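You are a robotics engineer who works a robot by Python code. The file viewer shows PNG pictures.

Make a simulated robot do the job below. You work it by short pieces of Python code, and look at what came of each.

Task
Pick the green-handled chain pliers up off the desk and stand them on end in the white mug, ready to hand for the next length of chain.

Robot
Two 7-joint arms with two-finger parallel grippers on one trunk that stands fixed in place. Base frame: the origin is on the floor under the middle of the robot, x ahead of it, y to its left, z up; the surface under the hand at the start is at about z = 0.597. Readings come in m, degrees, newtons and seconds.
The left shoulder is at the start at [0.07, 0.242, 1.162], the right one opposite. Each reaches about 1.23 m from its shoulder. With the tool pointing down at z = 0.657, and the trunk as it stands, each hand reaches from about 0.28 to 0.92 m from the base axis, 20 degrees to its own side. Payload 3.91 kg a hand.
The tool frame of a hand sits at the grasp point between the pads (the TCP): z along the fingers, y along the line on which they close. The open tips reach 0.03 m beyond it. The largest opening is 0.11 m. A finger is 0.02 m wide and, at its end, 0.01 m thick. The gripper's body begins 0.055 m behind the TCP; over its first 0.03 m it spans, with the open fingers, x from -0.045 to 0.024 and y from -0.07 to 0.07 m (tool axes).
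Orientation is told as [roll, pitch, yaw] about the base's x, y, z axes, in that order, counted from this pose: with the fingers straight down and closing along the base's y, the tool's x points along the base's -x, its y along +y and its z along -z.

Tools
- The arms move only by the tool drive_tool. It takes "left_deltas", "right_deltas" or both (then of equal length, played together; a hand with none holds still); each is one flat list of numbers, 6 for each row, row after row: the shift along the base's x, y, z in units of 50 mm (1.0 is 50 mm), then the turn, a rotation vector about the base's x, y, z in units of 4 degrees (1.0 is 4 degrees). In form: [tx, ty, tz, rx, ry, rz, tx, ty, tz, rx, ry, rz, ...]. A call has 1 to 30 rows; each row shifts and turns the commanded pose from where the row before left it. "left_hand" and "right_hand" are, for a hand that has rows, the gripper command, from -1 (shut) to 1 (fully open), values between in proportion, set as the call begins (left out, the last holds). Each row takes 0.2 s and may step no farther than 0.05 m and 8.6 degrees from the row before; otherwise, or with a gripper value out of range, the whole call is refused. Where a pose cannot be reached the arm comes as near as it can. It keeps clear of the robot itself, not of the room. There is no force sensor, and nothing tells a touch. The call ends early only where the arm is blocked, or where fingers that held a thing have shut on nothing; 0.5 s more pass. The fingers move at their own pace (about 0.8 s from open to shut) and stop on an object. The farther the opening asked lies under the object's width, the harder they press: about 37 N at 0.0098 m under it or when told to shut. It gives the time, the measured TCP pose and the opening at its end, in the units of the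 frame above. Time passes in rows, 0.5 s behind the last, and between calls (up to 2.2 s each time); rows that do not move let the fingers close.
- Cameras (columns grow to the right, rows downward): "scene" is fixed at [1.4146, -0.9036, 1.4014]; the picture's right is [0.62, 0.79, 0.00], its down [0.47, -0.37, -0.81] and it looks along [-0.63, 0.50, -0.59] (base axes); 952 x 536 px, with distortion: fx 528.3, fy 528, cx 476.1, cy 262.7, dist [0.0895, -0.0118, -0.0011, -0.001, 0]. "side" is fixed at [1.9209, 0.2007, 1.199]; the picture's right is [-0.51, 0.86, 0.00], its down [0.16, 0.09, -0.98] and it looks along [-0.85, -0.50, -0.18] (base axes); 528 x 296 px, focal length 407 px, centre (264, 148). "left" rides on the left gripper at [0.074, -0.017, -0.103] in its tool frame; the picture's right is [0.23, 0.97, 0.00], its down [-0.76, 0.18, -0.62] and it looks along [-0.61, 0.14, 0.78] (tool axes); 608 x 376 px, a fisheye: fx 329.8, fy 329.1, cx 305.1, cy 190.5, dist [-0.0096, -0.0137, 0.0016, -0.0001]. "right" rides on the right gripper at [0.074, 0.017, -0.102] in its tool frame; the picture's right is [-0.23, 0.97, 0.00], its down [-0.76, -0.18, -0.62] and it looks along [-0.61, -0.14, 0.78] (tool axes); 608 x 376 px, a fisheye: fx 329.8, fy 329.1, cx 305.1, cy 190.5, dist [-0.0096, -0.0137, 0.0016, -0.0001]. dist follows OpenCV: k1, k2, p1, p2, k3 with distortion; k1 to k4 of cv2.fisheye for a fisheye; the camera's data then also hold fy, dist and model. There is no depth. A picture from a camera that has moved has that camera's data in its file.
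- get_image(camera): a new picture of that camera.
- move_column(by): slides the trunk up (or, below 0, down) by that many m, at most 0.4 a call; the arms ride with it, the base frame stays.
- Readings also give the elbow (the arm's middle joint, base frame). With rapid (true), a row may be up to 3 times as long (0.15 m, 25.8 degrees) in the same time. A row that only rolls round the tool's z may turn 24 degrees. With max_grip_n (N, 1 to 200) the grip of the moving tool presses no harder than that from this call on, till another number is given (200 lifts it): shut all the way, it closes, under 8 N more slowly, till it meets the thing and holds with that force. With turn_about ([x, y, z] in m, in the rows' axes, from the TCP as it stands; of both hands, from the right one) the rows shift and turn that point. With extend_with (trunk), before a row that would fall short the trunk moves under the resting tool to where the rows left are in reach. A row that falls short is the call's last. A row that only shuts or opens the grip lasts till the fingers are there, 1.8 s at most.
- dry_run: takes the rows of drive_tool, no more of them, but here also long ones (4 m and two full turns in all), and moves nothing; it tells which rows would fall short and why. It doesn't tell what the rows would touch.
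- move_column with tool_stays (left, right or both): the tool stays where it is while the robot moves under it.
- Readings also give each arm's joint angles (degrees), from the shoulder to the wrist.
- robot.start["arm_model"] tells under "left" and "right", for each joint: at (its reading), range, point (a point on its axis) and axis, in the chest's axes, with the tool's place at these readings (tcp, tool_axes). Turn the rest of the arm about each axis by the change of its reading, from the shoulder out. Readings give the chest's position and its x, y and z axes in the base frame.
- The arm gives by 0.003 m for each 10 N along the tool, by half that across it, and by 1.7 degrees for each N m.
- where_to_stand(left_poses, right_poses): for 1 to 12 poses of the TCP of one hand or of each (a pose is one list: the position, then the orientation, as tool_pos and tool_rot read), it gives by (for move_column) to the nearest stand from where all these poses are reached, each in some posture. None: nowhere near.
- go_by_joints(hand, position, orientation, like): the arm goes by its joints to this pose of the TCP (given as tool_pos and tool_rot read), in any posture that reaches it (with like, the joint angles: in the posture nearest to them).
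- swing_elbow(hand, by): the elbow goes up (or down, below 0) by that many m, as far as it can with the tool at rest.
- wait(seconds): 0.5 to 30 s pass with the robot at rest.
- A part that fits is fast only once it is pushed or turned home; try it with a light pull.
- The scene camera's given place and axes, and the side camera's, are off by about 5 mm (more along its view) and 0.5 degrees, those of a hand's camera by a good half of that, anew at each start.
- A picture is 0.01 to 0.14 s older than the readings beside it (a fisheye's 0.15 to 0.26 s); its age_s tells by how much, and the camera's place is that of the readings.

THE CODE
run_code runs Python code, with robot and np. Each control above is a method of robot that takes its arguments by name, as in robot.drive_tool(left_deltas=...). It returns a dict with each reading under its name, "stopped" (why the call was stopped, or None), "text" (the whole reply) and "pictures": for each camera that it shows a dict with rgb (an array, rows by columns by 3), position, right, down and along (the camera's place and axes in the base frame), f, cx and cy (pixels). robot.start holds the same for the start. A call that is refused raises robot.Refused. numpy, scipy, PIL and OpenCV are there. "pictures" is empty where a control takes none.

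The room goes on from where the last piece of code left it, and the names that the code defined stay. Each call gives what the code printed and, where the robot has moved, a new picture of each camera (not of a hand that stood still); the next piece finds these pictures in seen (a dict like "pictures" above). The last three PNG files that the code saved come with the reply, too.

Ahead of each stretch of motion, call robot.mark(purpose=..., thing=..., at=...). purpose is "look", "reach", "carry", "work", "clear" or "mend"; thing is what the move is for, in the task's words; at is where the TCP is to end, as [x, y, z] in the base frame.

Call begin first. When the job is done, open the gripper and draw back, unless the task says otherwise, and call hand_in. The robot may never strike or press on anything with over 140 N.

Request:
begin()

```text
The code runs in /workdir/runs/start0.
time_s: 0.0
left_tool_pos: [0.8947, -0.0782, 1.1564]
left_tool_rot: [0.1, 0.1, -0.1]
left_width: 0.11
left_joint angles: [94.0, 11.7, -74.0, 70.3, -92.3, 106.7, -121.3]
left_elbow: [0.6071, 0.3198, 1.2071]
right_tool_pos: [0.6021, -0.6523, 1.0729]
right_tool_rot: [0.1, 0.0, 0.0]
right_width: 0.1099
right_joint angles: [-1.2, 114.7, -6.5, 108.6, 111.3, -75.1, 14.7]
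right_elbow: [0.1146, -0.7372, 1.3826]
trunk travel left (down, up): [-0.607, 0.333]
chest position: [0.0099, -0.0057, 1.1613]
chest axes: [[1.0, 0.0, -0.009], [0.0, 1.0, 0.0045], [0.009, -0.0045, 0.9999]]
at 0 s; pictures: scene, right, left, side
```

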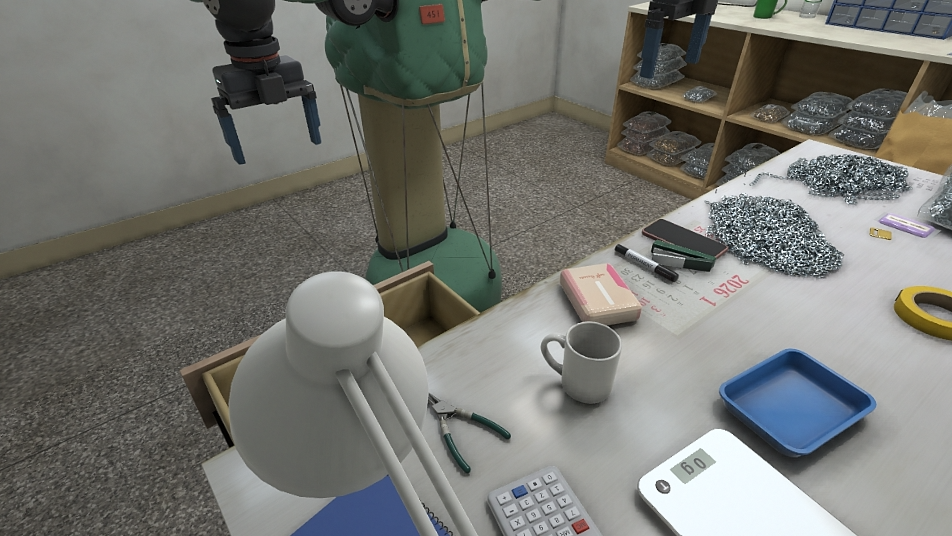

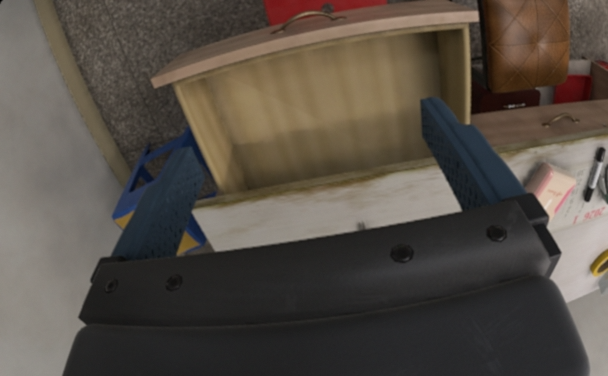

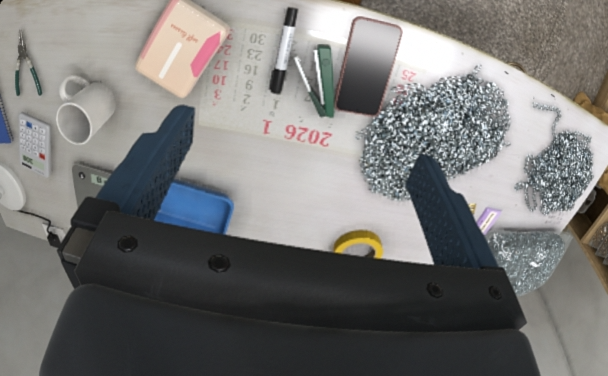

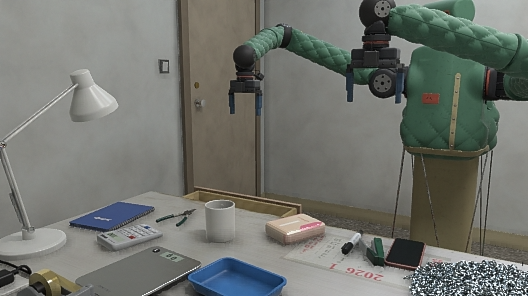

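```python
import numpy as np, cv2
from PIL import Image
S=robot.start
print(S.keys())
for k,p in S['pictures'].items():
    print(k,{a:(b if a!='rgb' else b.shape) for a,b in p.items()})
print(S['arm_model'])
def crop(p,box,s,name):
    im=Image.fromarray(p['rgb'] if isinstance(p,dict) else p).crop(box)
    im=im.resize((im.width*s,im.height*s),Image.BICUBIC); im.save(name)
P=S['pictures']
crop(P['scene'],(400,300,660,500),5,'a.png')
crop(P['side'],(130,180,270,260),8,'b.png')
crop(P['left'],(0,10,140,170),6,'c.png')
```

```text
dict_keys(['stopped', 'text', 'time_s', 'left_tool_pos', 'left_tool_rot', 'left_width', 'left_joint angles', 'left_elbow', 'right_tool_pos', 'right_tool_rot', 'right_width', 'right_joint angles', 'right_elbow', 'trunk travel left (down, up)', 'chest position', 'chest axes', 'pictures', 'arm_model'])
scene {'position': array([ 1.4146, -0.9036,  1.4014]), 'right': array([0.6164, 0.7875, 0.    ]), 'down': array([ 0.4665, -0.3651, -0.8056]), 'along': array([-0.6344,  0.4966, -0.5924]), 'f': 528.3, 'cx': 476.1, 'cy': 262.7, 'fy': 528.0, 'dist': array([ 0.0895, -0.0118, -0.0011, -0.001 ,  0.    ]), 'model': 'radial', 'age_s': 0.083, 'rgb': (536, 952, 3)}
right {'position': array([ 0.5304, -0.6357,  1.175 ]), 'right': array([0.2275, 0.9738, 0.0012]), 'down': array([ 0.7623, -0.1789,  0.622 ]), 'along': array([ 0.6059, -0.1406, -0.783 ]), 'f': 329.8, 'cx': 305.1, 'cy': 190.5, 'fy': 329.1, 'dist': array([-0.0096, -0.0137,  0.0016, -0.0001]), 'model': 'fisheye', 'age_s': 0.219, 'rgb': (376, 608, 3)}
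left {'position': array([ 0.8223, -0.0959,  1.2581]), 'right': array([-2.263e-01,  9.741e-01,  7.000e-04]), 'down': array([0.7616, 0.1765, 0.6235]), 'along': array([ 0.6072,  0.1417, -0.7818]), 'f': 329.8, 'cx': 305.1, 'cy': 190.5, 'fy': 329.1, 'dist': array([-0.0096, -0.0137,  0.0016, -0.0001]), 'model': 'fisheye', 'age_s': 0.206, 'rgb': (376, 608, 3)}
side {'position': array([1.9209, 0.2007, 1.199 ]), 'right': array([-0.5064,  0.8623,  0.    ]), 'down': array([ 0.157 ,  0.0922, -0.9833]), 'along': array([-0.8479, -0.4979, -0.182 ]), 'f': 406.6, 'cx': 264.0, 'cy': 148.0, 'age_s': 0.094, 'rgb': (296, 528, 3)}
{'left': {'at': [94.02, 11.72, -74.05, 70.3, -92.26, 106.7, -121.25], 'range': [[-66.0, 170.0], [-23.0, 147.0], [-147.0, 147.0], [2.0, 144.0], [-164.0, 164.0], [-115.0, 115.0], [-172.0, 172.0]], 'point': [[0.0596, 0.1611, 0.0006], [0.0596, 0.2478, 0.0002], [0.218, 0.2808, 0.0126], [0.5939, 0.3229, 0.0524], [0.7044, 0.2113, 0.0997], [0.8713, -0.0659, 0.2023], [0.8723, -0.0663, 0.1473]], 'axis': [[0.0, -1.0, 0.0045], [-0.0791, 0.0045, 0.9969], [-0.9761, -0.2034, -0.0765], [0.1317, -0.2734, -0.9528], [-0.4918, 0.8166, -0.3023], [0.8548, 0.5188, 0.0107], [-0.0172, 0.0078, 0.9998]], 'slides': [False, False, False, False, False, False, False], 'tcp': [0.8746, -0.0674, 0.0124], 'tool_axes': [[-0.9999, 0.0, -0.0172], [0.0001, 1.0, -0.0078], [0.0172, -0.0078, -0.9998]]}, 'right': {'at': [-1.21, 114.66, -6.53, 108.56, 111.27, -75.08, 14.71], 'range': [[-66.0, 170.0], [-23.0, 147.0], [-147.0, 147.0], [2.0, 144.0], [-164.0, 164.0], [-115.0, 115.0], [-172.0, 172.0]], 'point': [[0.0596, -0.1506, 0.002], [0.0596, -0.2372, 0.0024], [0.0604, -0.3844, 0.0707], [0.0991, -0.7294, 0.226], [0.261, -0.7231, 0.2006], [0.5798, -0.6406, 0.118], [0.5807, -0.641, 0.063]], 'axis': [[0.0, -1.0,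 0.0045], [-0.9999, 0.0001, 0.0122], [0.0051, -0.9069, 0.4214], [0.1248, 0.4187, 0.8995], [0.939, 0.2431, -0.2434], [0.2535, -0.9673, 0.0118], [0.017, -0.0077, -0.9998]], 'slides': [False, False, False, False, False, False, False], 'tcp': [0.583, -0.642, -0.072], 'tool_axes': [[-0.9999, 0.0004, -0.017], [0.0005, 1.0, -0.0077], [0.017, -0.0077, -0.9998]]}}
at 0 s; pictures: a.png, b.png, c.png
```

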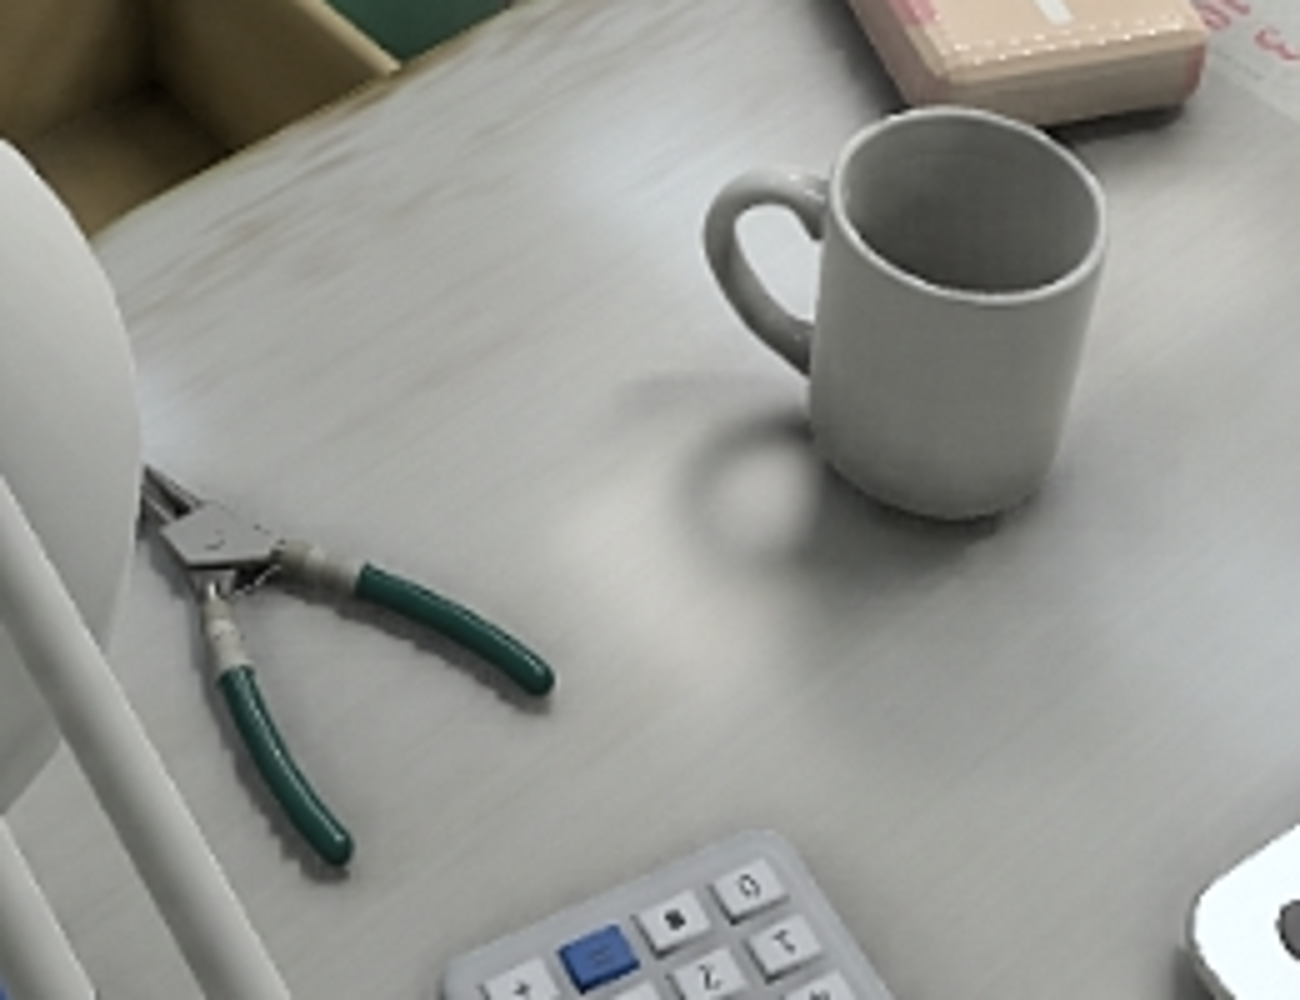

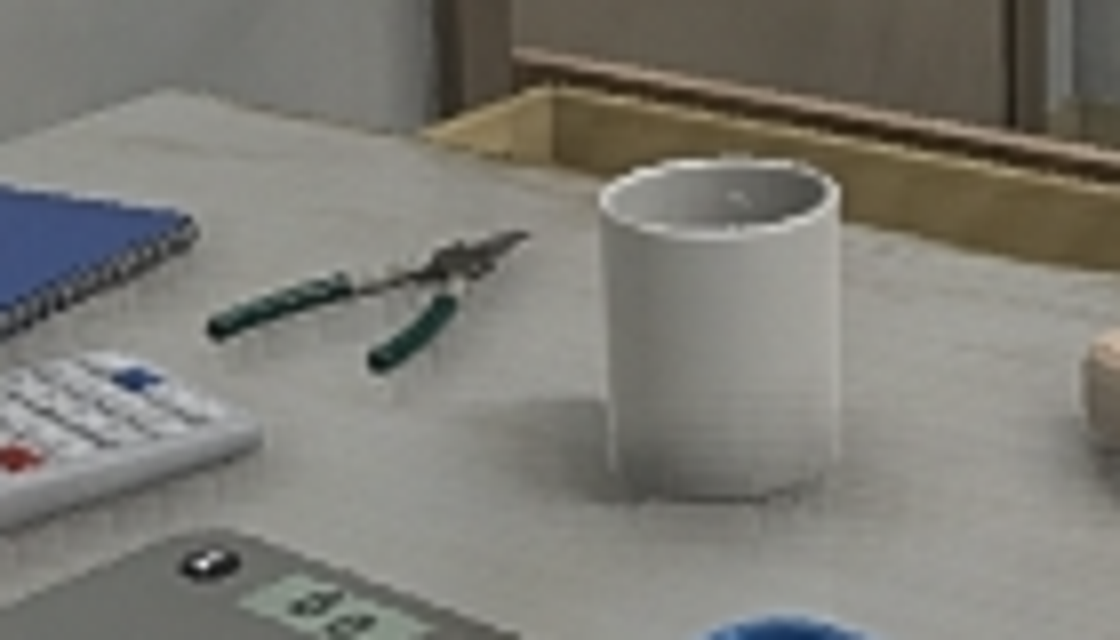

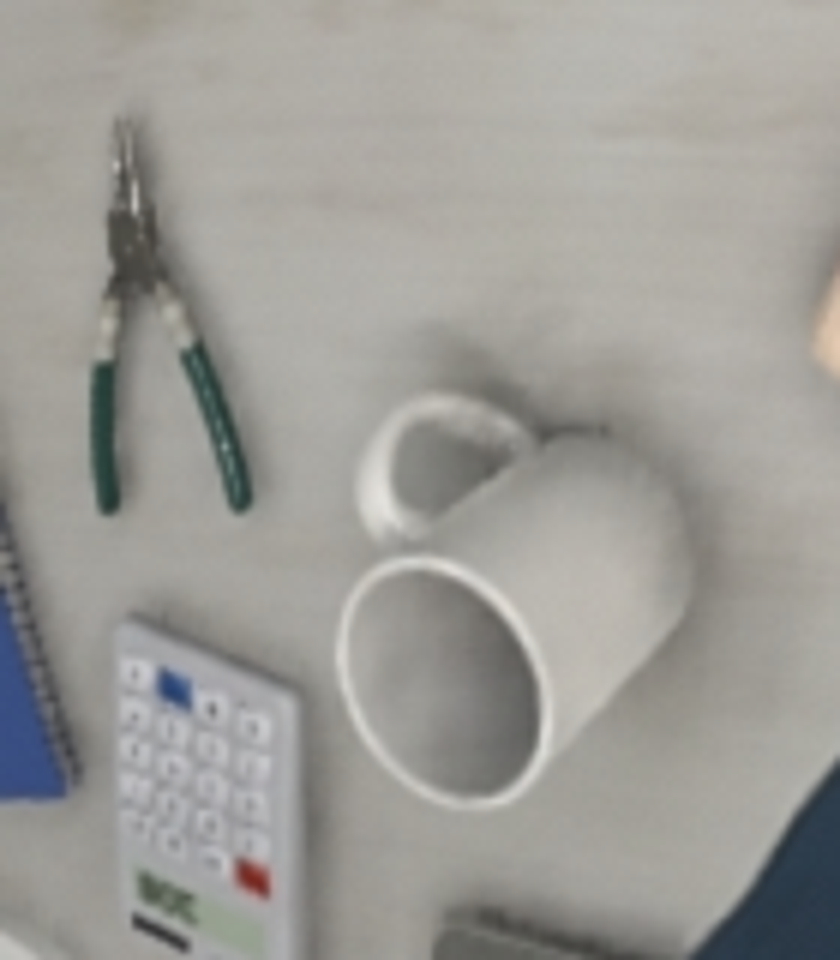

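```python
def ray(p,u,v):
    K=np.array([[p['f'],0,p['cx']],[0,p.get('fy',p['f']),p['cy']],[0,0,1.]])
    pt=np.array([[[u,v]]],float)
    m=p.get('model')
    if m=='fisheye': x,y=cv2.fisheye.undistortPoints(pt,K,np.array(p['dist'],float))[0,0]
    elif m=='radial': x,y=cv2.undistortPoints(pt,K,np.array(p['dist'],float))[0,0]
    else: x,y=(u-p['cx'])/p['f'],(v-p['cy'])/p['f']
    d=x*np.array(p['right'])+y*np.array(p['down'])+np.array(p['along'])
    return np.array(p['position'],float),d/np.linalg.norm(d)
def proj(p,X):
    X=np.atleast_2d(X)-np.array(p['position'])
    c=np.stack([X@np.array(p['right']),X@np.array(p['down']),X@np.array(p['along'])],1)
    K=np.array([[p['f'],0,p['cx']],[0,p.get('fy',p['f']),p['cy']],[0,0,1.]])
    m=p.get('model')
    if m=='fisheye':
        r=np.hypot(c[:,0],c[:,1]); th=np.arctan2(r,c[:,2]); k=p['dist']
        td=th*(1+k[0]*th**2+k[1]*th**4+k[2]*th**6+k[3]*th**8)
        return np.stack([K[0,0]*td*c[:,0]/r+K[0,2],K[1,1]*td*c[:,1]/r+K[1,2]],1)
    d=np.array(p['dist'],float) if m=='radial' else np.zeros(5)
    return cv2.projectPoints(c.reshape(-1,1,3),np.zeros(3),np.zeros(3),K,d)[0][:,0]
def tri(obs):
    A=np.zeros((3,3));b=np.zeros(3);rs=[]
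    for p,u,v in obs:
        o,d=ray(p,u,v);M=np.eye(3)-np.outer(d,d);A+=M;b+=M@o;rs.append((o,M))
    X=np.linalg.solve(A,b)
    return X.round(4),[round(float(np.linalg.norm(M@(X-o))),4) for o,M in rs]
def onz(p,u,v,z):
    o,d=ray(p,u,v);return (o+d*(z-o[2])/d[2]).round(4)
sc=lambda x,y:(P['scene'],400+x/5-.5,300+y/5-.5)
sd=lambda x,y:(P['side'],130+x/8-.5,180+y/8-.5)
lf=lambda x,y:(P['left'],0+x/6-.5,10+y/6-.5)
print('handle A end (-y)',tri([sc(338,852),sd(216,328),lf(107,503)]))
print('handle B end (+y)',tri([sc(540,682),sd(378,361),lf(240,502)]))
print('A green start',tri([sc(235,672),sd(350,285),lf(104,362)]))
print('B green start',tri([sc(362,578),sd(446,298),lf(190,346)]))
print('pivot',tri([sc(215,540),sd(462,259),lf(130,245)]))
print('tip',tri([sd(528,234),lf(123,118)]))
print('mug rim centre',tri([sc(968,203),sd(720,197),lf(444,683)]))
print('lamp top',tri([(P['scene'],335,305),(P['side'],80,72)]))
crop(P['side'],(0,50,180,280),5,'a.png')
crop(P['scene'],(180,240,520,536),3,'b.png')
crop(P['right'],(300,170,420,260),8,'c.png')
```

```text
handle A end (-y) (array([ 1.088 , -0.6606,  0.7628]), [0.0019, 0.0022, 0.0032])
handle B end (+y) (array([ 1.0827, -0.5847,  0.7632]), [0.0024, 0.0021, 0.0037])
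A green start (array([ 1.0296, -0.6495,  0.7645]), [0.0043, 0.0016, 0.0049])
B green start (array([ 1.0253, -0.6026,  0.7645]), [0.0031, 0.0033, 0.0052])
pivot (array([ 0.9879, -0.6285,  0.7649]), [0.0031, 0.0024, 0.0043])
tip (array([ 0.9459, -0.6278,  0.7638]), [0.0021, 0.0021])
mug rim centre (array([ 1.0848, -0.4255,  0.8531]), [0.0032, 0.0026, 0.0045])
lamp top (array([ 1.1852, -0.8258,  1.2019]), [0.0012, 0.0012])
at 0 s; pictures: a.png, b.png, c.png
```

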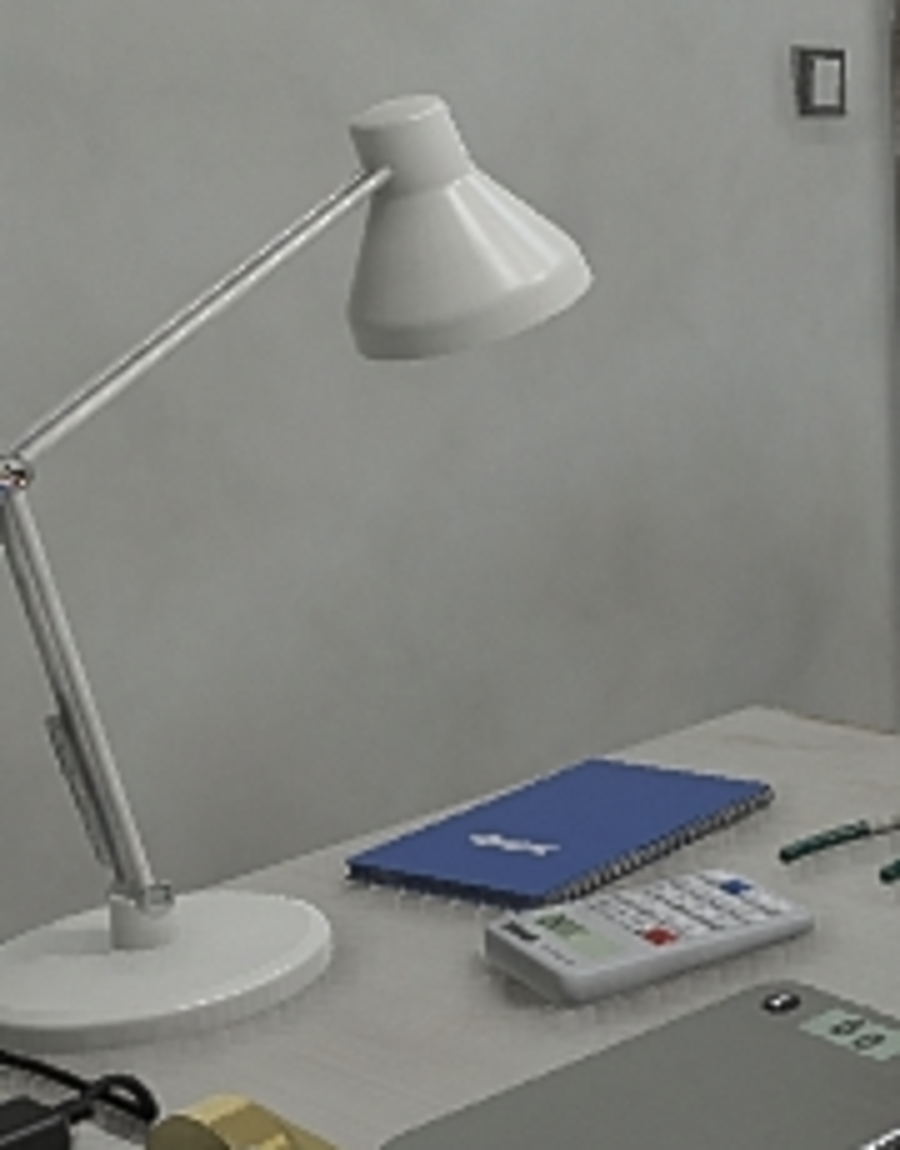

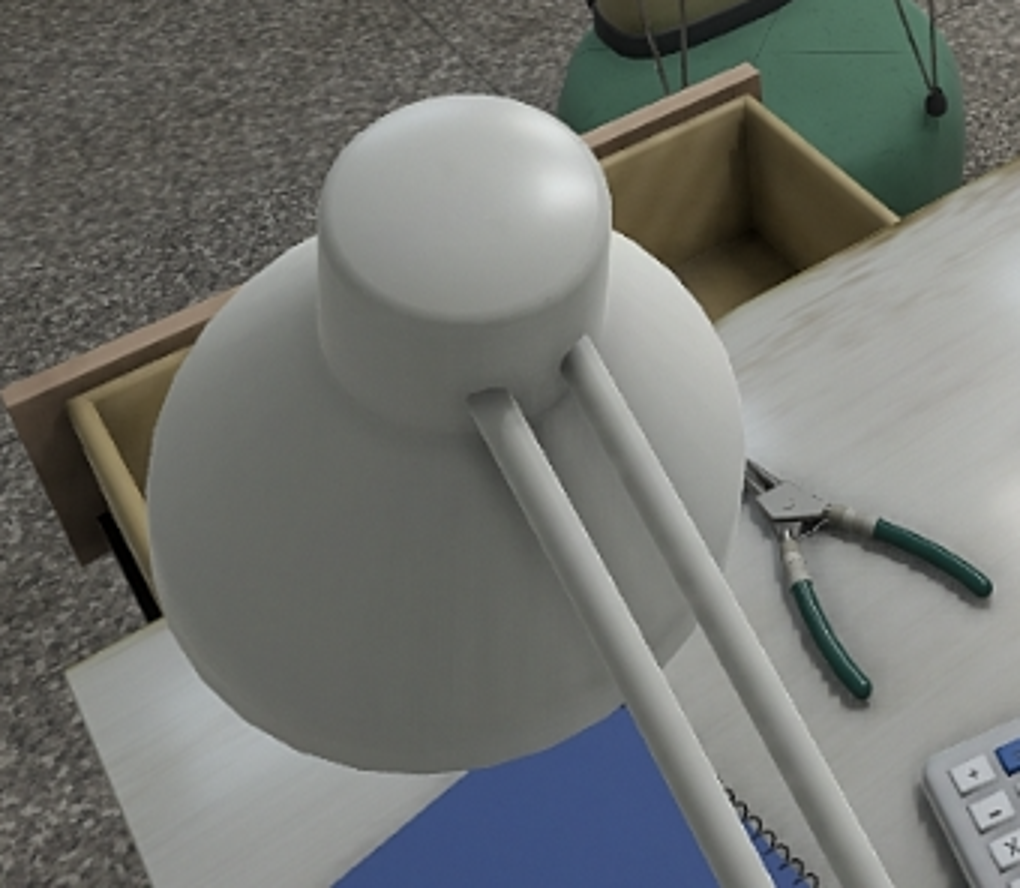

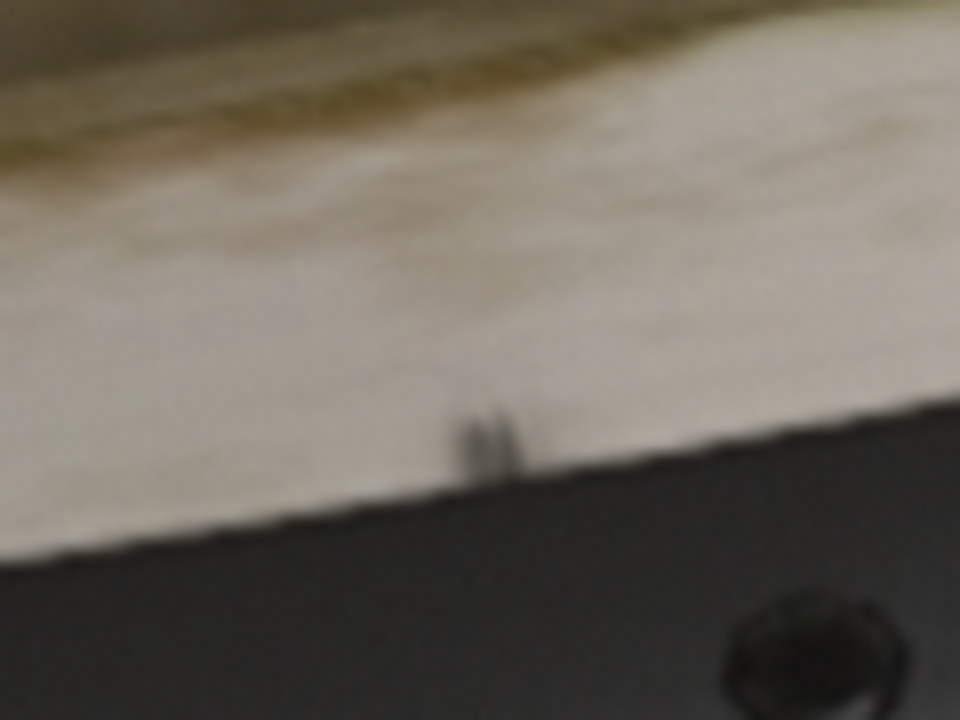

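```python
from scipy.spatial.transform import Rotation as Rot
R0=np.diag([-1.,1,-1])
def Rof(rpy): return Rot.from_euler('xyz',rpy,degrees=True).as_matrix()@R0
def rpyof(R): return Rot.from_matrix(R@R0.T).as_euler('xyz',degrees=True)
for g,yaw in (([1.06,-0.59,0.763],14),([1.06,-0.623,0.763],2)):
  for lean in (0,3,6,9,12,15,20):
    rpy=[0,-lean,yaw];R=Rof(rpy);t=np.array(g)-0.026*R[:,2]
    r=robot.where_to_stand(right_poses=[list(t)+rpy])
    print(g,lean,R[:,2].round(2),r['text'])
crop(P['scene'],(190,0,350,180),6,'a.png')
crop(P['side'],(210,10,420,130),6,'b.png')
crop(P['scene'],(620,0,740,100),8,'c.png')
```

```text
[1.06, -0.59, 0.763] 0 [ 0.  0. -1.] by: None
[1.06, -0.59, 0.763] 3 [ 0.05  0.01 -1.  ] by: None
[1.06, -0.59, 0.763] 6 [ 0.1   0.03 -0.99] by: None
[1.06, -0.59, 0.763] 9 [ 0.15  0.04 -0.99] by: None
[1.06, -0.59, 0.763] 12 [ 0.2   0.05 -0.98] by: None
[1.06, -0.59, 0.763] 15 [ 0.25  0.06 -0.97] by: None
[1.06, -0.59, 0.763] 20 [ 0.33  0.08 -0.94] by: -0.2
[1.06, -0.623, 0.763] 0 [ 0.  0. -1.] by: None
[1.06, -0.623, 0.763] 3 [ 0.05  0.   -1.  ] by: None
[1.06, -0.623, 0.763] 6 [ 0.1   0.   -0.99] by: None
[1.06, -0.623, 0.763] 9 [ 0.16  0.01 -0.99] by: None
[1.06, -0.623, 0.763] 12 [ 0.21  0.01 -0.98] by: None
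[1.06, -0.623, 0.763] 15 [ 0.26  0.01 -0.97] by: None
[1.06, -0.623, 0.763] 20 [ 0.34  0.01 -0.94] by: None
at 0 s; pictures: scene, side, a.png, b.png, c.png
```

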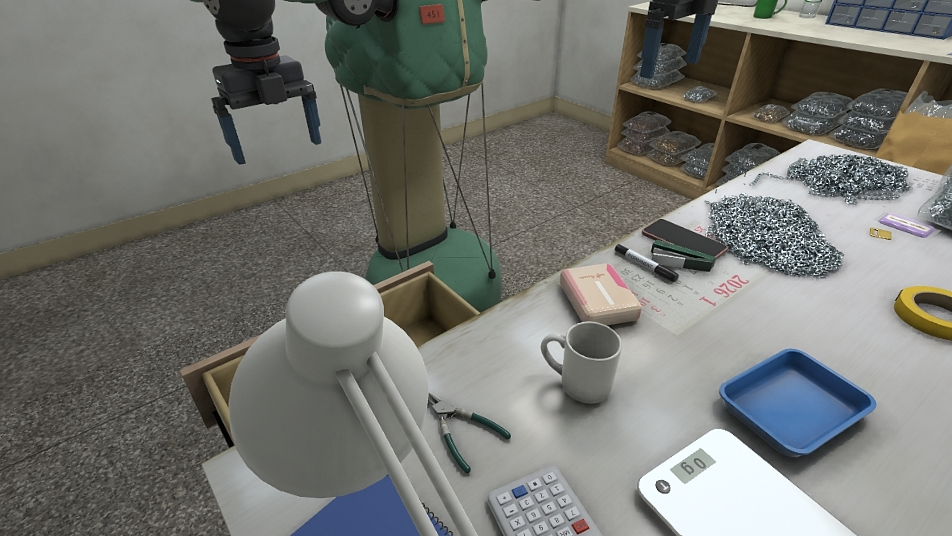

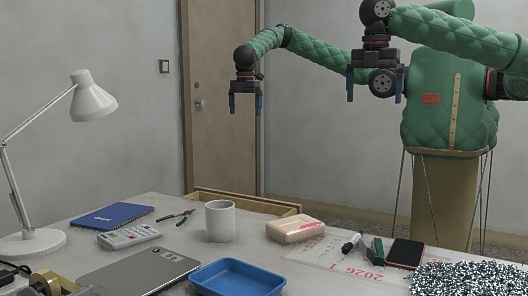

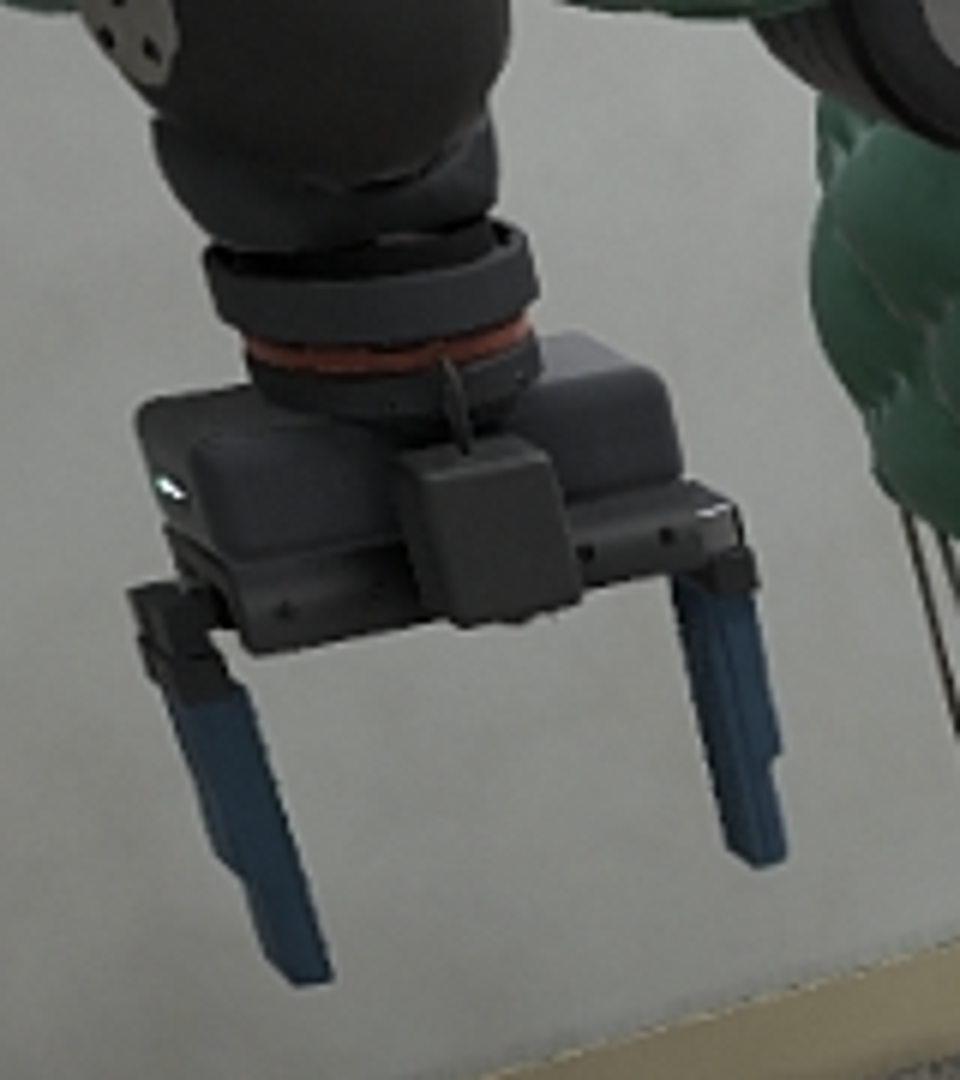

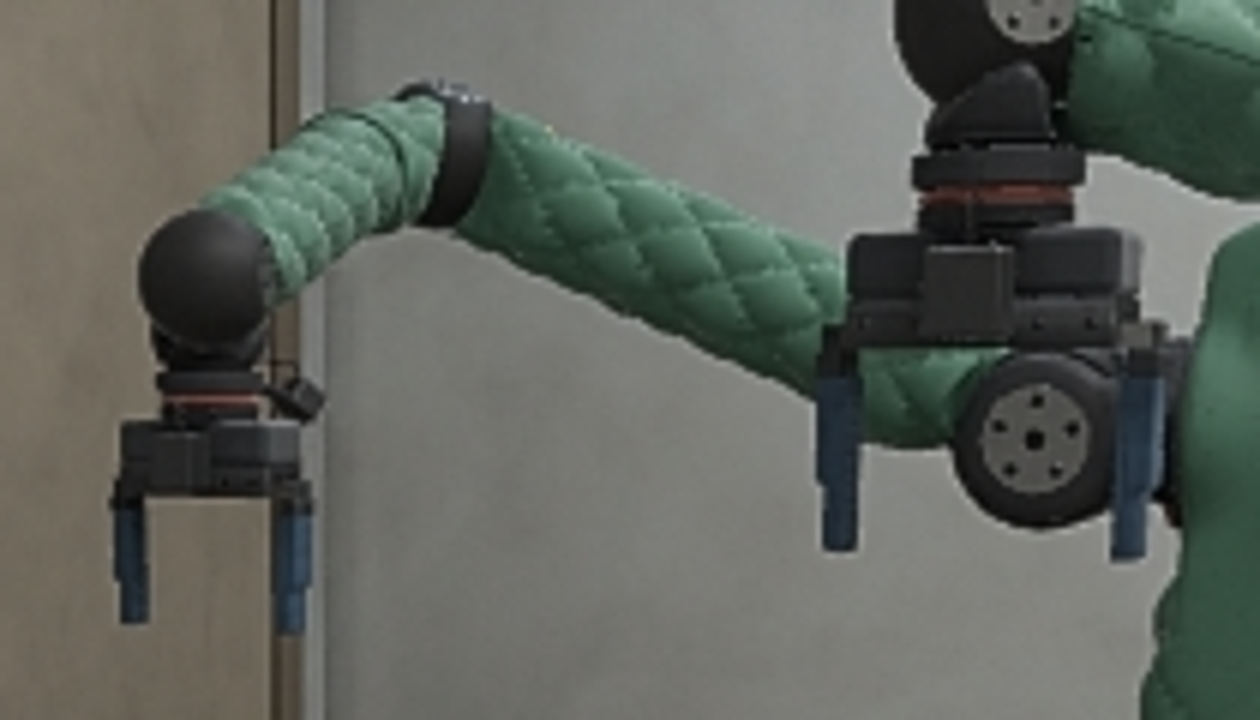

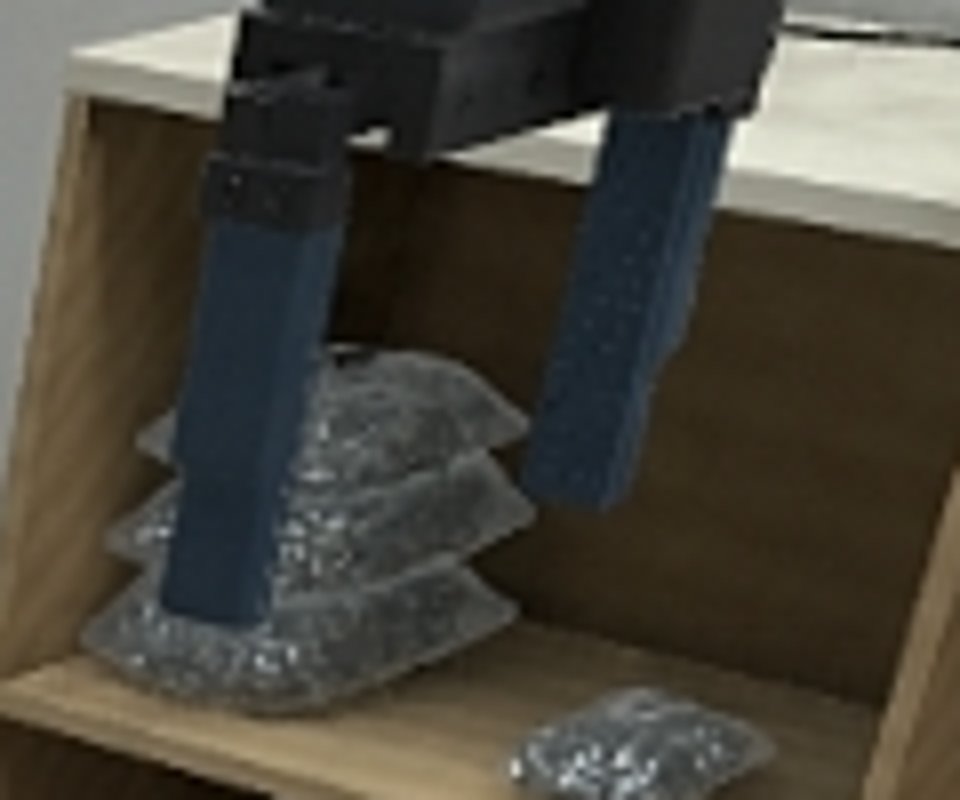

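```python
AM=S['arm_model']['right']
CP=np.array(S['chest position']);CA=np.array(S['chest axes']).T
def fk(q,cp=None,ca=None):
    cp=CP if cp is None else cp; ca=CA if ca is None else ca
    R=np.eye(3);t=np.zeros(3);pts=[]
    for i in range(7):
        p=np.array(AM['point'][i]);a=np.array(AM['axis'][i]);a=a/np.linalg.norm(a)
        pts.append(cp+ca@(R@p+t))
        Ri=Rot.from_rotvec(a*np.radians(q[i]-AM['at'][i])).as_matrix()
        t=t+R@(p-Ri@p);R=R@Ri
    return cp+ca@(R@np.array(AM['tcp'])+t),ca@R@np.array(AM['tool_axes']).T,np.array(pts)
q0=np.array(S['right_joint angles'])
print(fk(q0))
for e in (2,5,10,15,20,25,30,35,40):
    q=q0.copy();q[3]=e;_,_,pts=fk(q);print(e,np.linalg.norm(pts[5]-pts[1]))
def rows_to(p0,Ra,p1,Rb,n):
    d=(np.array(p1)-p0)/n/0.05; r=np.degrees(Rot.from_matrix(Rb@Ra.T).as_rotvec())/n/4
    return [float(x) for x in list(d)+list(r)]*n
p0=np.array(S['right_tool_pos']);Ra=Rof(S['right_tool_rot'])
for g,yaw in (([1.06,-0.59,0.763],14),([1.06,-0.623,0.763],2)):
  for lean in (6,9,12,15,18,21,25):
    rpy=[0,-lean,yaw];R=Rof(rpy);t=np.array(g)-0.026*R[:,2]+[0,0,0.19]
    r=robot.dry_run(right_deltas=rows_to(p0,Ra,t,R,12))
    print(g,lean,r['text'])
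```

```text
(array([ 0.59216684, -0.64690351,  1.08165921]), array([[-1.00005382e+00, -4.72940276e-04,  7.89910211e-03],
       [-4.28345544e-04,  1.00003401e+00, -3.39407934e-03],
       [-7.89172251e-03, -3.40409687e-03, -9.99887849e-01]]), array([[ 0.069518  , -0.156309  ,  1.1620857 ],
       [ 0.0695216 , -0.2429108 ,  1.16209596],
       [ 0.07092666, -0.39037089,  1.22982271],
       [ 0.11100519, -0.73595394,  1.38347207],
       [ 0.27268066, -0.72941642,  1.35670026],
       [ 0.59069641, -0.64632178,  1.27167535],
       [ 0.59109574, -0.64648493,  1.21667094]]))
2 1.0411559234085492
5 1.042271076166369
10 1.0425447498358125
15 1.040837135648112
20 1.0371514749096955
25 1.0314947909134589
30 1.02387787673929
35 1.0143152763214154
40 1.0028252588603679
[1.06, -0.59, 0.763] 6 right hand would fall short: row 11, 12 (row 11: joint 1, 2 at its end (1 is at the shoulder); short by 0.017 m and 0.0 degrees; another posture of the arm reaches the last pose; with extend_with the robot looks for a place from which the rows are in reach)
[1.06, -0.59, 0.763] 9 right hand would fall short: row 11, 12 (row 11: joint 1, 2 at its end (1 is at the shoulder); short by 0.008 m and 0.0 degrees; another posture of the arm reaches the last pose; with extend_with the robot looks for a place from which the rows are in reach)
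[1.06, -0.59, 0.763] 12 right hand would fall short: row 12 (row 12: joint 1, 2 at its end (1 is at the shoulder); short by 0.038 m and 1.0 degrees; another posture of the arm reaches the last pose; with extend_with the robot looks for a place from which the rows are in reach)
[1.06, -0.59, 0.763] 15 right hand would fall short: row 12 (row 12: joint 1, 2 at its end (1 is at the shoulder); short by 0.029 m and 1.0 degrees; another posture of the arm reaches the last pose; with extend_with the robot looks for a place from which the rows are in reach)
[1.06, -0.59, 0.763] 18 right hand would fall short: row 12 (row 12: joint 1, 2 at its end (1 is at the shoulder); short by 0.019 m and 1.0 degrees; another posture of the arm reaches the last pose; with extend_with the robot looks for a place from which the rows are in reach)
[1.06, -0.59, 0.763] 21 right hand would fall short: row 12 (row 12: joint 1, 2 at its end (1 is at the shoulder); short by 0.01 m and 0.0 degrees; another posture of the arm reaches the last pose; with extend_with the robot looks for a place from which the rows are in reach)
[1.06, -0.59, 0.763] 25 every row is in reach
[1.06, -0.623, 0.763] 6 right hand would fall short: row 11, 12 (row 11: joint 1, 2 at its end (1 is at the shoulder); short by 0.021 m and 0.0 degrees; another posture of the arm reaches the last pose; with extend_with the robot looks for a place from which the rows are in reach)
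[1.06, -0.623, 0.763] 9 right hand would fall short: row 11, 12 (row 11: joint 1, 2 at its end (1 is at the shoulder); short by 0.012 m and 0.0 degrees; another posture of the arm reaches the last pose; with extend_with the robot looks for a place from which the rows are in reach)
[1.06, -0.623, 0.763] 12 right hand would fall short: row 12 (row 12: joint 1, 2 at its end (1 is at the shoulder); short by 0.041 m and 1.0 degrees; another posture of the arm reaches the last pose; with extend_with the robot looks for a place from which the rows are in reach)
[1.06, -0.623, 0.763] 15 right hand would fall short: row 12 (row 12: joint 1, 2 at its end (1 is at the shoulder); short by 0.031 m and 1.0 degrees; another posture of the arm reaches the last pose; with extend_with the robot looks for a place from which the rows are in reach)
[1.06, -0.623, 0.763] 18 right hand would fall short: row 12 (row 12: joint 1, 2 at its end (1 is at the shoulder); short by 0.021 m and 1.0 degrees; another posture of the arm reaches the last pose; with extend_with the robot looks for a place from which the rows are in reach)
[1.06, -0.623, 0.763] 21 right hand would fall short: row 12 (row 12: joint 1, 2 at its end (1 is at the shoulder); short by 0.011 m and 0.0 degrees; another posture of the arm reaches the last pose; with extend_with the robot looks for a place from which the rows are in reach)
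[1.06, -0.623, 0.763] 25 every row is in reach
at 0 s; pictures: scene, side
```

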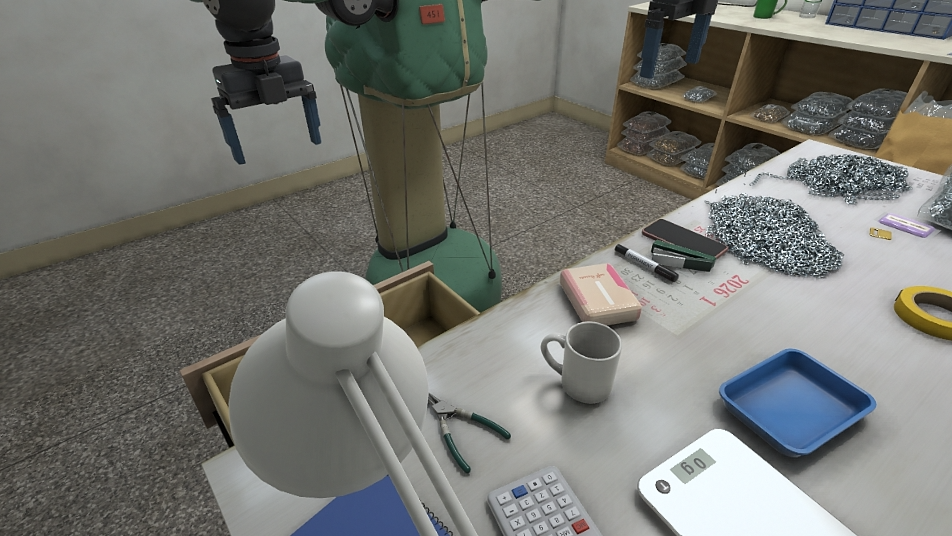

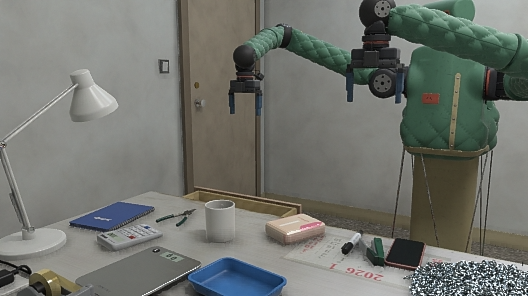

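```python
from scipy.optimize import least_squares
OFF=np.array(S['right_tool_pos'])-fk(q0)[0]
RNG=np.array(AM['range'])
def fk2(q,dz=0):
    t,R,pts=fk(q); o=OFF+[0,0,dz]; return t+o,R,pts+o
def ik(t,R,qs,dz=0,elz=None,w=1e-5):
    def f(q):
        tt,RR,pts=fk2(q,dz)
        r=list(tt-t)+list(0.3*Rot.from_matrix(RR@R.T).as_rotvec())+list(w*(q-qs))
        if elz is not None: r.append(0.05*(pts[3][2]-elz))
        return r
    s=least_squares(f,np.clip(qs,RNG[:,0]+1,RNG[:,1]-1),bounds=(RNG[:,0],RNG[:,1]),x_scale=50)
    return s.x,np.linalg.norm(s.fun[:6])
np.set_printoptions(suppress=True,precision=3,linewidth=170)
g=np.array([1.06,-0.59,0.763])
for flip in (0,180):
    Rg=Rof([0,-8,14])@Rot.from_euler('z',flip,degrees=True).as_matrix()
    tg=g-0.026*Rg[:,2]
    for elz in (0.88,0.95,1.02):
      for seed in ([70,35,-60,35,90,-80,0],[70,35,60,35,90,-80,150],[70,35,60,35,90,-80,-150],[70,35,60,35,-90,80,0]):
        q,e=ik(tg,Rg,np.array(seed,float),-0.18,elz)
        if e<1e-3: print(flip,elz,q.round(0),fk2(q,-0.18)[2][3])
for n,(u,v) in dict(w1=(560,272),w2=(610,264),w3=(641,307),w4=(588,316)).items(): print(n,onz(P['scene'],u,v,0.783))
for n,(u,v) in dict(e1=(202,463),e2=(420,346),e3=(560,272),e4=(808,140)).items(): print(n,onz(P['scene'],u,v,0.758))
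```

```text
0 0.88 [ 75.  31. -34.  35.  45. -97. -21.] [ 0.548 -0.505  0.882]
0 0.88 [ 77.   9.  44.  35. 143.  98. 135.] [ 0.603 -0.355  0.883]
0 0.88 [ 77.   9.  41.  35. -33. -99. -44.] [ 0.601 -0.361  0.878]
0 0.88 [  75.   30.  -31.   35. -138.   97.  158.] [ 0.55  -0.5    0.878]
0 0.95 [ 86.  37. -76.  35.  81. -86. -16.] [ 0.534 -0.543  0.95 ]
0 0.95 [ 87.   3.  79.  35. 107.  89. 128.] [ 0.617 -0.317  0.951]
0 0.95 [ 86.   4.  77.  35. -71. -89. -52.] [ 0.616 -0.318  0.947]
0 0.95 [  85.   37.  -74.   35. -100.   87.  164.] [ 0.534 -0.542  0.947]
0 1.02 [  97.   36. -114.   35.  112.  -76.  -17.] [ 0.535 -0.538  1.018]
0 1.02 [ 96.   4. 110.  35.  76.  79. 128.] [ 0.614 -0.323  1.02 ]
0 1.02 [  96.    4.  108.   35. -102.  -79.  -53.] [ 0.615 -0.321  1.015]
0 1.02 [  97.   36. -113.   35.  -69.   77.  163.] [ 0.535 -0.539  1.016]
180 0.88 [ 75.  30. -32.  35.  43. -97. 158.] [ 0.549 -0.501  0.879]
180 0.88 [  75.   30.  -32.   35. -137.   97.  -22.] [ 0.549 -0.502  0.879]
180 0.95 [ 85.  37. -75.  35.  80. -87. 164.] [ 0.534 -0.542  0.947]
180 0.95 [  85.   37.  -75.   35. -100.   87.  -16.] [ 0.534 -0.542  0.947]
180 1.02 [  97.   36. -112.   35.  111.  -77.  163.] [ 0.535 -0.539  1.016]
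180 1.02 [  97.   36. -112.   35.  -69.   77.  -17.] [ 0.535 -0.539  1.015]
w1 [ 0.876 -0.277  0.783]
w2 [ 0.918 -0.181  0.783]
w3 [ 1.035 -0.238  0.783]
w4 [ 0.995 -0.329  0.783]
e1 [ 0.855 -0.927  0.758]
e2 [ 0.854 -0.585  0.758]
e3 [ 0.854 -0.251  0.758]
e4 [0.845 0.748 0.758]
at 0 s; pictures: none, as the robot has not moved
```

```python
from scipy.spatial.transform import Slerp
def Rz(a): return Rot.from_euler('z',a,degrees=True).as_matrix()
def Ry(a): return Rot.from_euler('y',a,degrees=True).as_matrix()
def Rx(a): return Rot.from_euler('x',a,degrees=True).as_matrix()
tip=np.array([0.946,-0.628,0.763]); mug=np.array([1.085,-0.4255,0.768])
for flip,seed in ((0,[86,37,-76,35,81,-86,-16]),(180,[86,37,-76,35,81,-86,164])):
  Rg=Rof([0,-8,14])@Rz(flip); tg=g-0.026*Rg[:,2]
  tipT=Rg.T@(tip-tg)
  for yaw in (-25,0,30,50,70):
    Q=Rz(yaw)@Ry(-82)@Rz(-2.2); Rf=Q@Rg; tf=mug-Rf@tipT
    q,e=ik(tg,Rg,np.array(seed,float),-0.18,0.97)
    sl=Slerp([0,1],Rot.from_matrix([Rg,Rf]))
    qs=[]
    for s in np.linspace(0,1,15):
        t=(1-s)*(tg+[0,0,0.05])+s*(tf+[0,0,0.11])
        q,e=ik(t,sl(s).as_matrix(),q,-0.18,0.98);qs.append(q)
    for s in np.linspace(0,1,5):
        q,e=ik(tf+[0,0,0.11*(1-s)],Rf,q,-0.18,0.96);qs.append(q)
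    qs=np.array(qs)
    print(flip,yaw,'err',round(e,4),'qf',q.round(0),'maxstep',np.abs(np.diff(qs,axis=0)).max().round(0),'tcp',tf,'cam',tf+Rf@[0.074,0.017,-0.102],'wrist',fk2(q,-0.18)[2][5], 'ang',np.degrees(Rot.from_matrix(Q).magnitude()).round(0))
crop(P['side'],(230,55,275,100),20,'a.png')
```

```text
0 -25 err 0.0 qf [ 89.  43. -98.  80.  -4. -61.  88.] maxstep 9.0 tcp [ 1.09  -0.392  0.882] cam [ 0.997 -0.349  0.807] wrist [ 0.915 -0.316  0.883] ang 86.0
0 0 err 0.0 qf [ 89.  50. -98.  84. -13. -33.  95.] maxstep 13.0 tcp [ 1.075 -0.393  0.882] cam [ 0.973 -0.394  0.807] wrist [ 0.885 -0.398  0.883] ang 82.0
0 30 err 0.0004 qf [ 74.  53. -74.  77. 164.  -9. -96.] maxstep 34.0 tcp [ 1.06  -0.402  0.882] cam [ 0.972 -0.454  0.807] wrist [ 0.898 -0.502  0.883] ang 86.0
0 50 err 0.0003 qf [ 73.  50. -69.  65. 164. -38. -98.] maxstep 12.0 tcp [ 1.053 -0.412  0.882] cam [ 0.989 -0.491  0.807] wrist [ 0.936 -0.561  0.883] ang 93.0
0 70 err 0.0002 qf [  76.   43.  -69.   47.  164.  -69. -100.] maxstep 9.0 tcp [ 1.051 -0.424  0.882] cam [ 1.017 -0.52   0.807] wrist [ 0.991 -0.604  0.883] ang 102.0
180 -25 err 0.0007 qf [ 57. -23.  43.  80. -20. -26. 139.] maxstep 49.0 tcp [ 1.09  -0.392  0.882] cam [ 0.996 -0.353  0.959] wrist [ 0.916 -0.317  0.883] ang 86.0
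180 0 err 0.0009 qf [ 43.  19.  -6.  84.  17. -35. 172.] maxstep 23.0 tcp [ 1.075 -0.393  0.882] cam [ 0.973 -0.397  0.959] wrist [ 0.886 -0.399  0.883] ang 82.0
180 30 err 0.0004 qf [ 74.  53. -74.  77. 164.  -9.  84.] maxstep 34.0 tcp [ 1.06  -0.402  0.882] cam [ 0.974 -0.457  0.959] wrist [ 0.898 -0.502  0.883] ang 86.0
180 50 err 0.0003 qf [ 73.  50. -69.  65. 164. -38.  82.] maxstep 12.0 tcp [ 1.053 -0.412  0.882] cam [ 0.992 -0.493  0.959] wrist [ 0.935 -0.561  0.883] ang 93.0
180 70 err 0.0002 qf [ 76.  43. -69.  47. 164. -69.  80.] maxstep 9.0 tcp [ 1.051 -0.424  0.882] cam [ 1.02  -0.521  0.959] wrist [ 0.991 -0.604  0.883] ang 102.0
at 0 s; pictures: a.png
```

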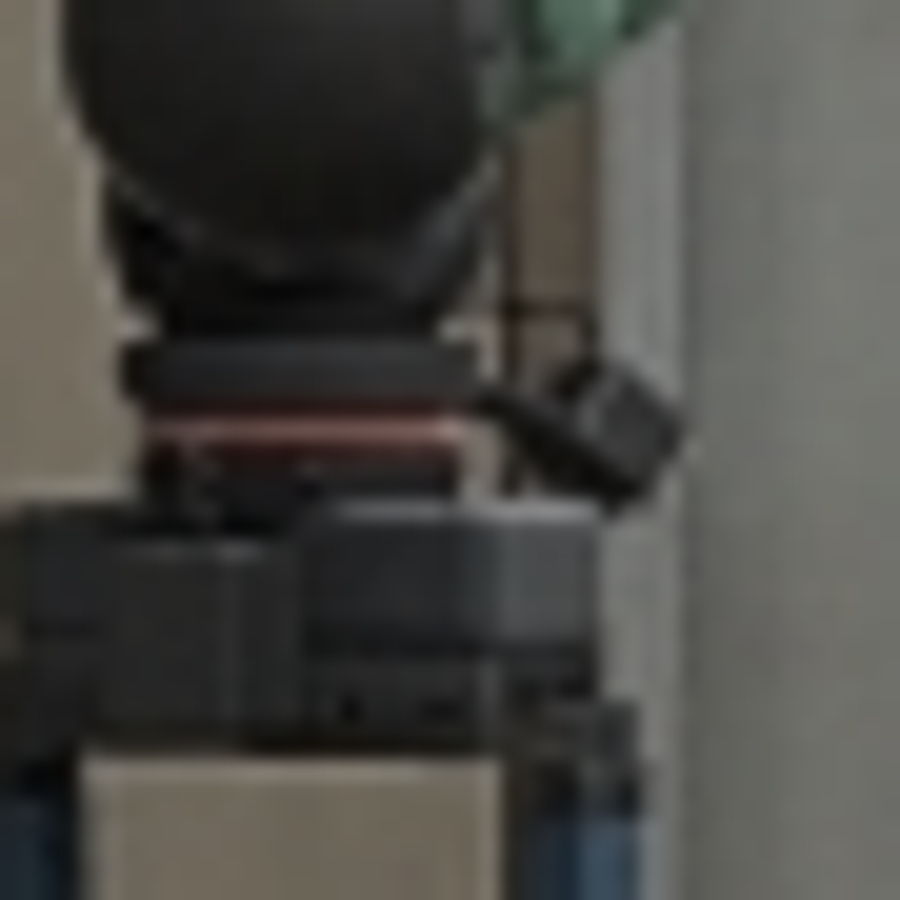

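```python
Rg=Rof([0,-8,14]); tg=g-0.026*Rg[:,2]
t1=tg-0.08*Rg[:,2]+[0,0,0.18]
q1,e=ik(t1,Rg,np.array([90,37,-90,35,90,-86,-16.]),0,1.21)
print(t1,q1,e)
for s in np.linspace(0,1,9):
    t,R,pts=fk2(q0+(q1-q0)*s);print(t,R[:,2],pts[3])
```

```text
[ 1.046 -0.594  1.048] [ 97.978  38.489 -98.858  38.036  98.934 -84.796 -14.846] 4.7076795756235547e-07
[ 0.602 -0.652  1.073] [ 0.008 -0.003 -1.   ] [ 0.121 -0.741  1.375]
[ 0.6   -0.746  1.033] [ 0.079  0.109 -0.991] [ 0.089 -0.773  1.288]
[ 0.614 -0.8    0.966] [ 0.123  0.217 -0.968] [ 0.095 -0.788  1.198]
[ 0.655 -0.811  0.893] [ 0.136  0.309 -0.941] [ 0.138 -0.786  1.12 ]
[ 0.722 -0.785  0.837] [ 0.119  0.368 -0.922] [ 0.21  -0.768  1.068]
[ 0.806 -0.738  0.816] [ 0.088  0.378 -0.921] [ 0.298 -0.733  1.05 ]
[ 0.896 -0.683  0.841] [ 0.065  0.326 -0.943] [ 0.389 -0.685  1.069]
[ 0.98  -0.633  0.917] [ 0.074  0.209 -0.975] [ 0.468 -0.626  1.125]
[ 1.046 -0.594  1.048] [ 0.135  0.034 -0.99 ] [ 0.522 -0.556  1.21 ]
at 0 s; pictures: none, as the robot has not moved
```

```python
for z in (1.05,0.95,0.90,0.87):
    t=np.array([1.046,-0.594,z])
    print(z,robot.dry_run(right_deltas=rows_to(p0,Ra,t,Rg,14))['text'])
for via in ([0.65,-0.70,0.87],[0.62,-0.75,0.87],[0.7,-0.65,0.87]):
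    t=np.array([1.046,-0.594,0.87])
    print(via,robot.dry_run(right_deltas=rows_to(p0,Ra,via,Ra,7)+rows_to(np.array(via),Ra,t,Rg,14))['text'])
```

```text
1.05 right hand would fall short: row 14 (row 14: joint 1, 2 at its end (1 is at the shoulder); short by 0.022 m and 1.0 degrees; another posture of the arm reaches the last pose; with extend_with the robot looks for a place from which the rows are in reach)
0.95 right hand would fall short: row 13, 14 (row 13: joint 1, 2 at its end (1 is at the shoulder); short by 0.016 m and 0.0 degrees; another posture of the arm reaches the last pose; with extend_with the robot looks for a place from which the rows are in reach)
0.9 right hand would fall short: row 13, 14 (row 13: joint 1, 2 at its end (1 is at the shoulder); short by 0.034 m and 1.0 degrees; another posture of the arm reaches the last pose; with extend_with the robot looks for a place from which the rows are in reach)
0.87 right hand would fall short: row 12, 13, 14 (row 12: joint 1, 2 at its end (1 is at the shoulder); short by 0.012 m and 0.0 degrees; another posture of the arm reaches the last pose; with extend_with the robot looks for a place from which the rows are in reach)
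[0.65, -0.7, 0.87] right hand would fall short: row 18, 19, 20, 21 (row 18: joint 1, 2 at its end (1 is at the shoulder); short by 0.013 m and 0.0 degrees; another posture of the arm reaches the last pose; with extend_with the robot looks for a place from which the rows are in reach)
[0.62, -0.75, 0.87] right hand would fall short: row 18, 19, 20, 21 (row 18: joint 1, 2 at its end (1 is at the shoulder); short by 0.009 m and 0.0 degrees; another posture of the arm reaches the last pose; with extend_with the robot looks for a place from which the rows are in reach)
[0.7, -0.65, 0.87] right hand would fall short: row 18, 19, 20, 21 (row 18: joint 1, 2 at its end (1 is at the shoulder); short by 0.023 m and 1.0 degrees; another posture of the arm reaches the last pose; with extend_with the robot looks for a place from which the rows are in reach)
at 0 s; pictures: scene, side
```

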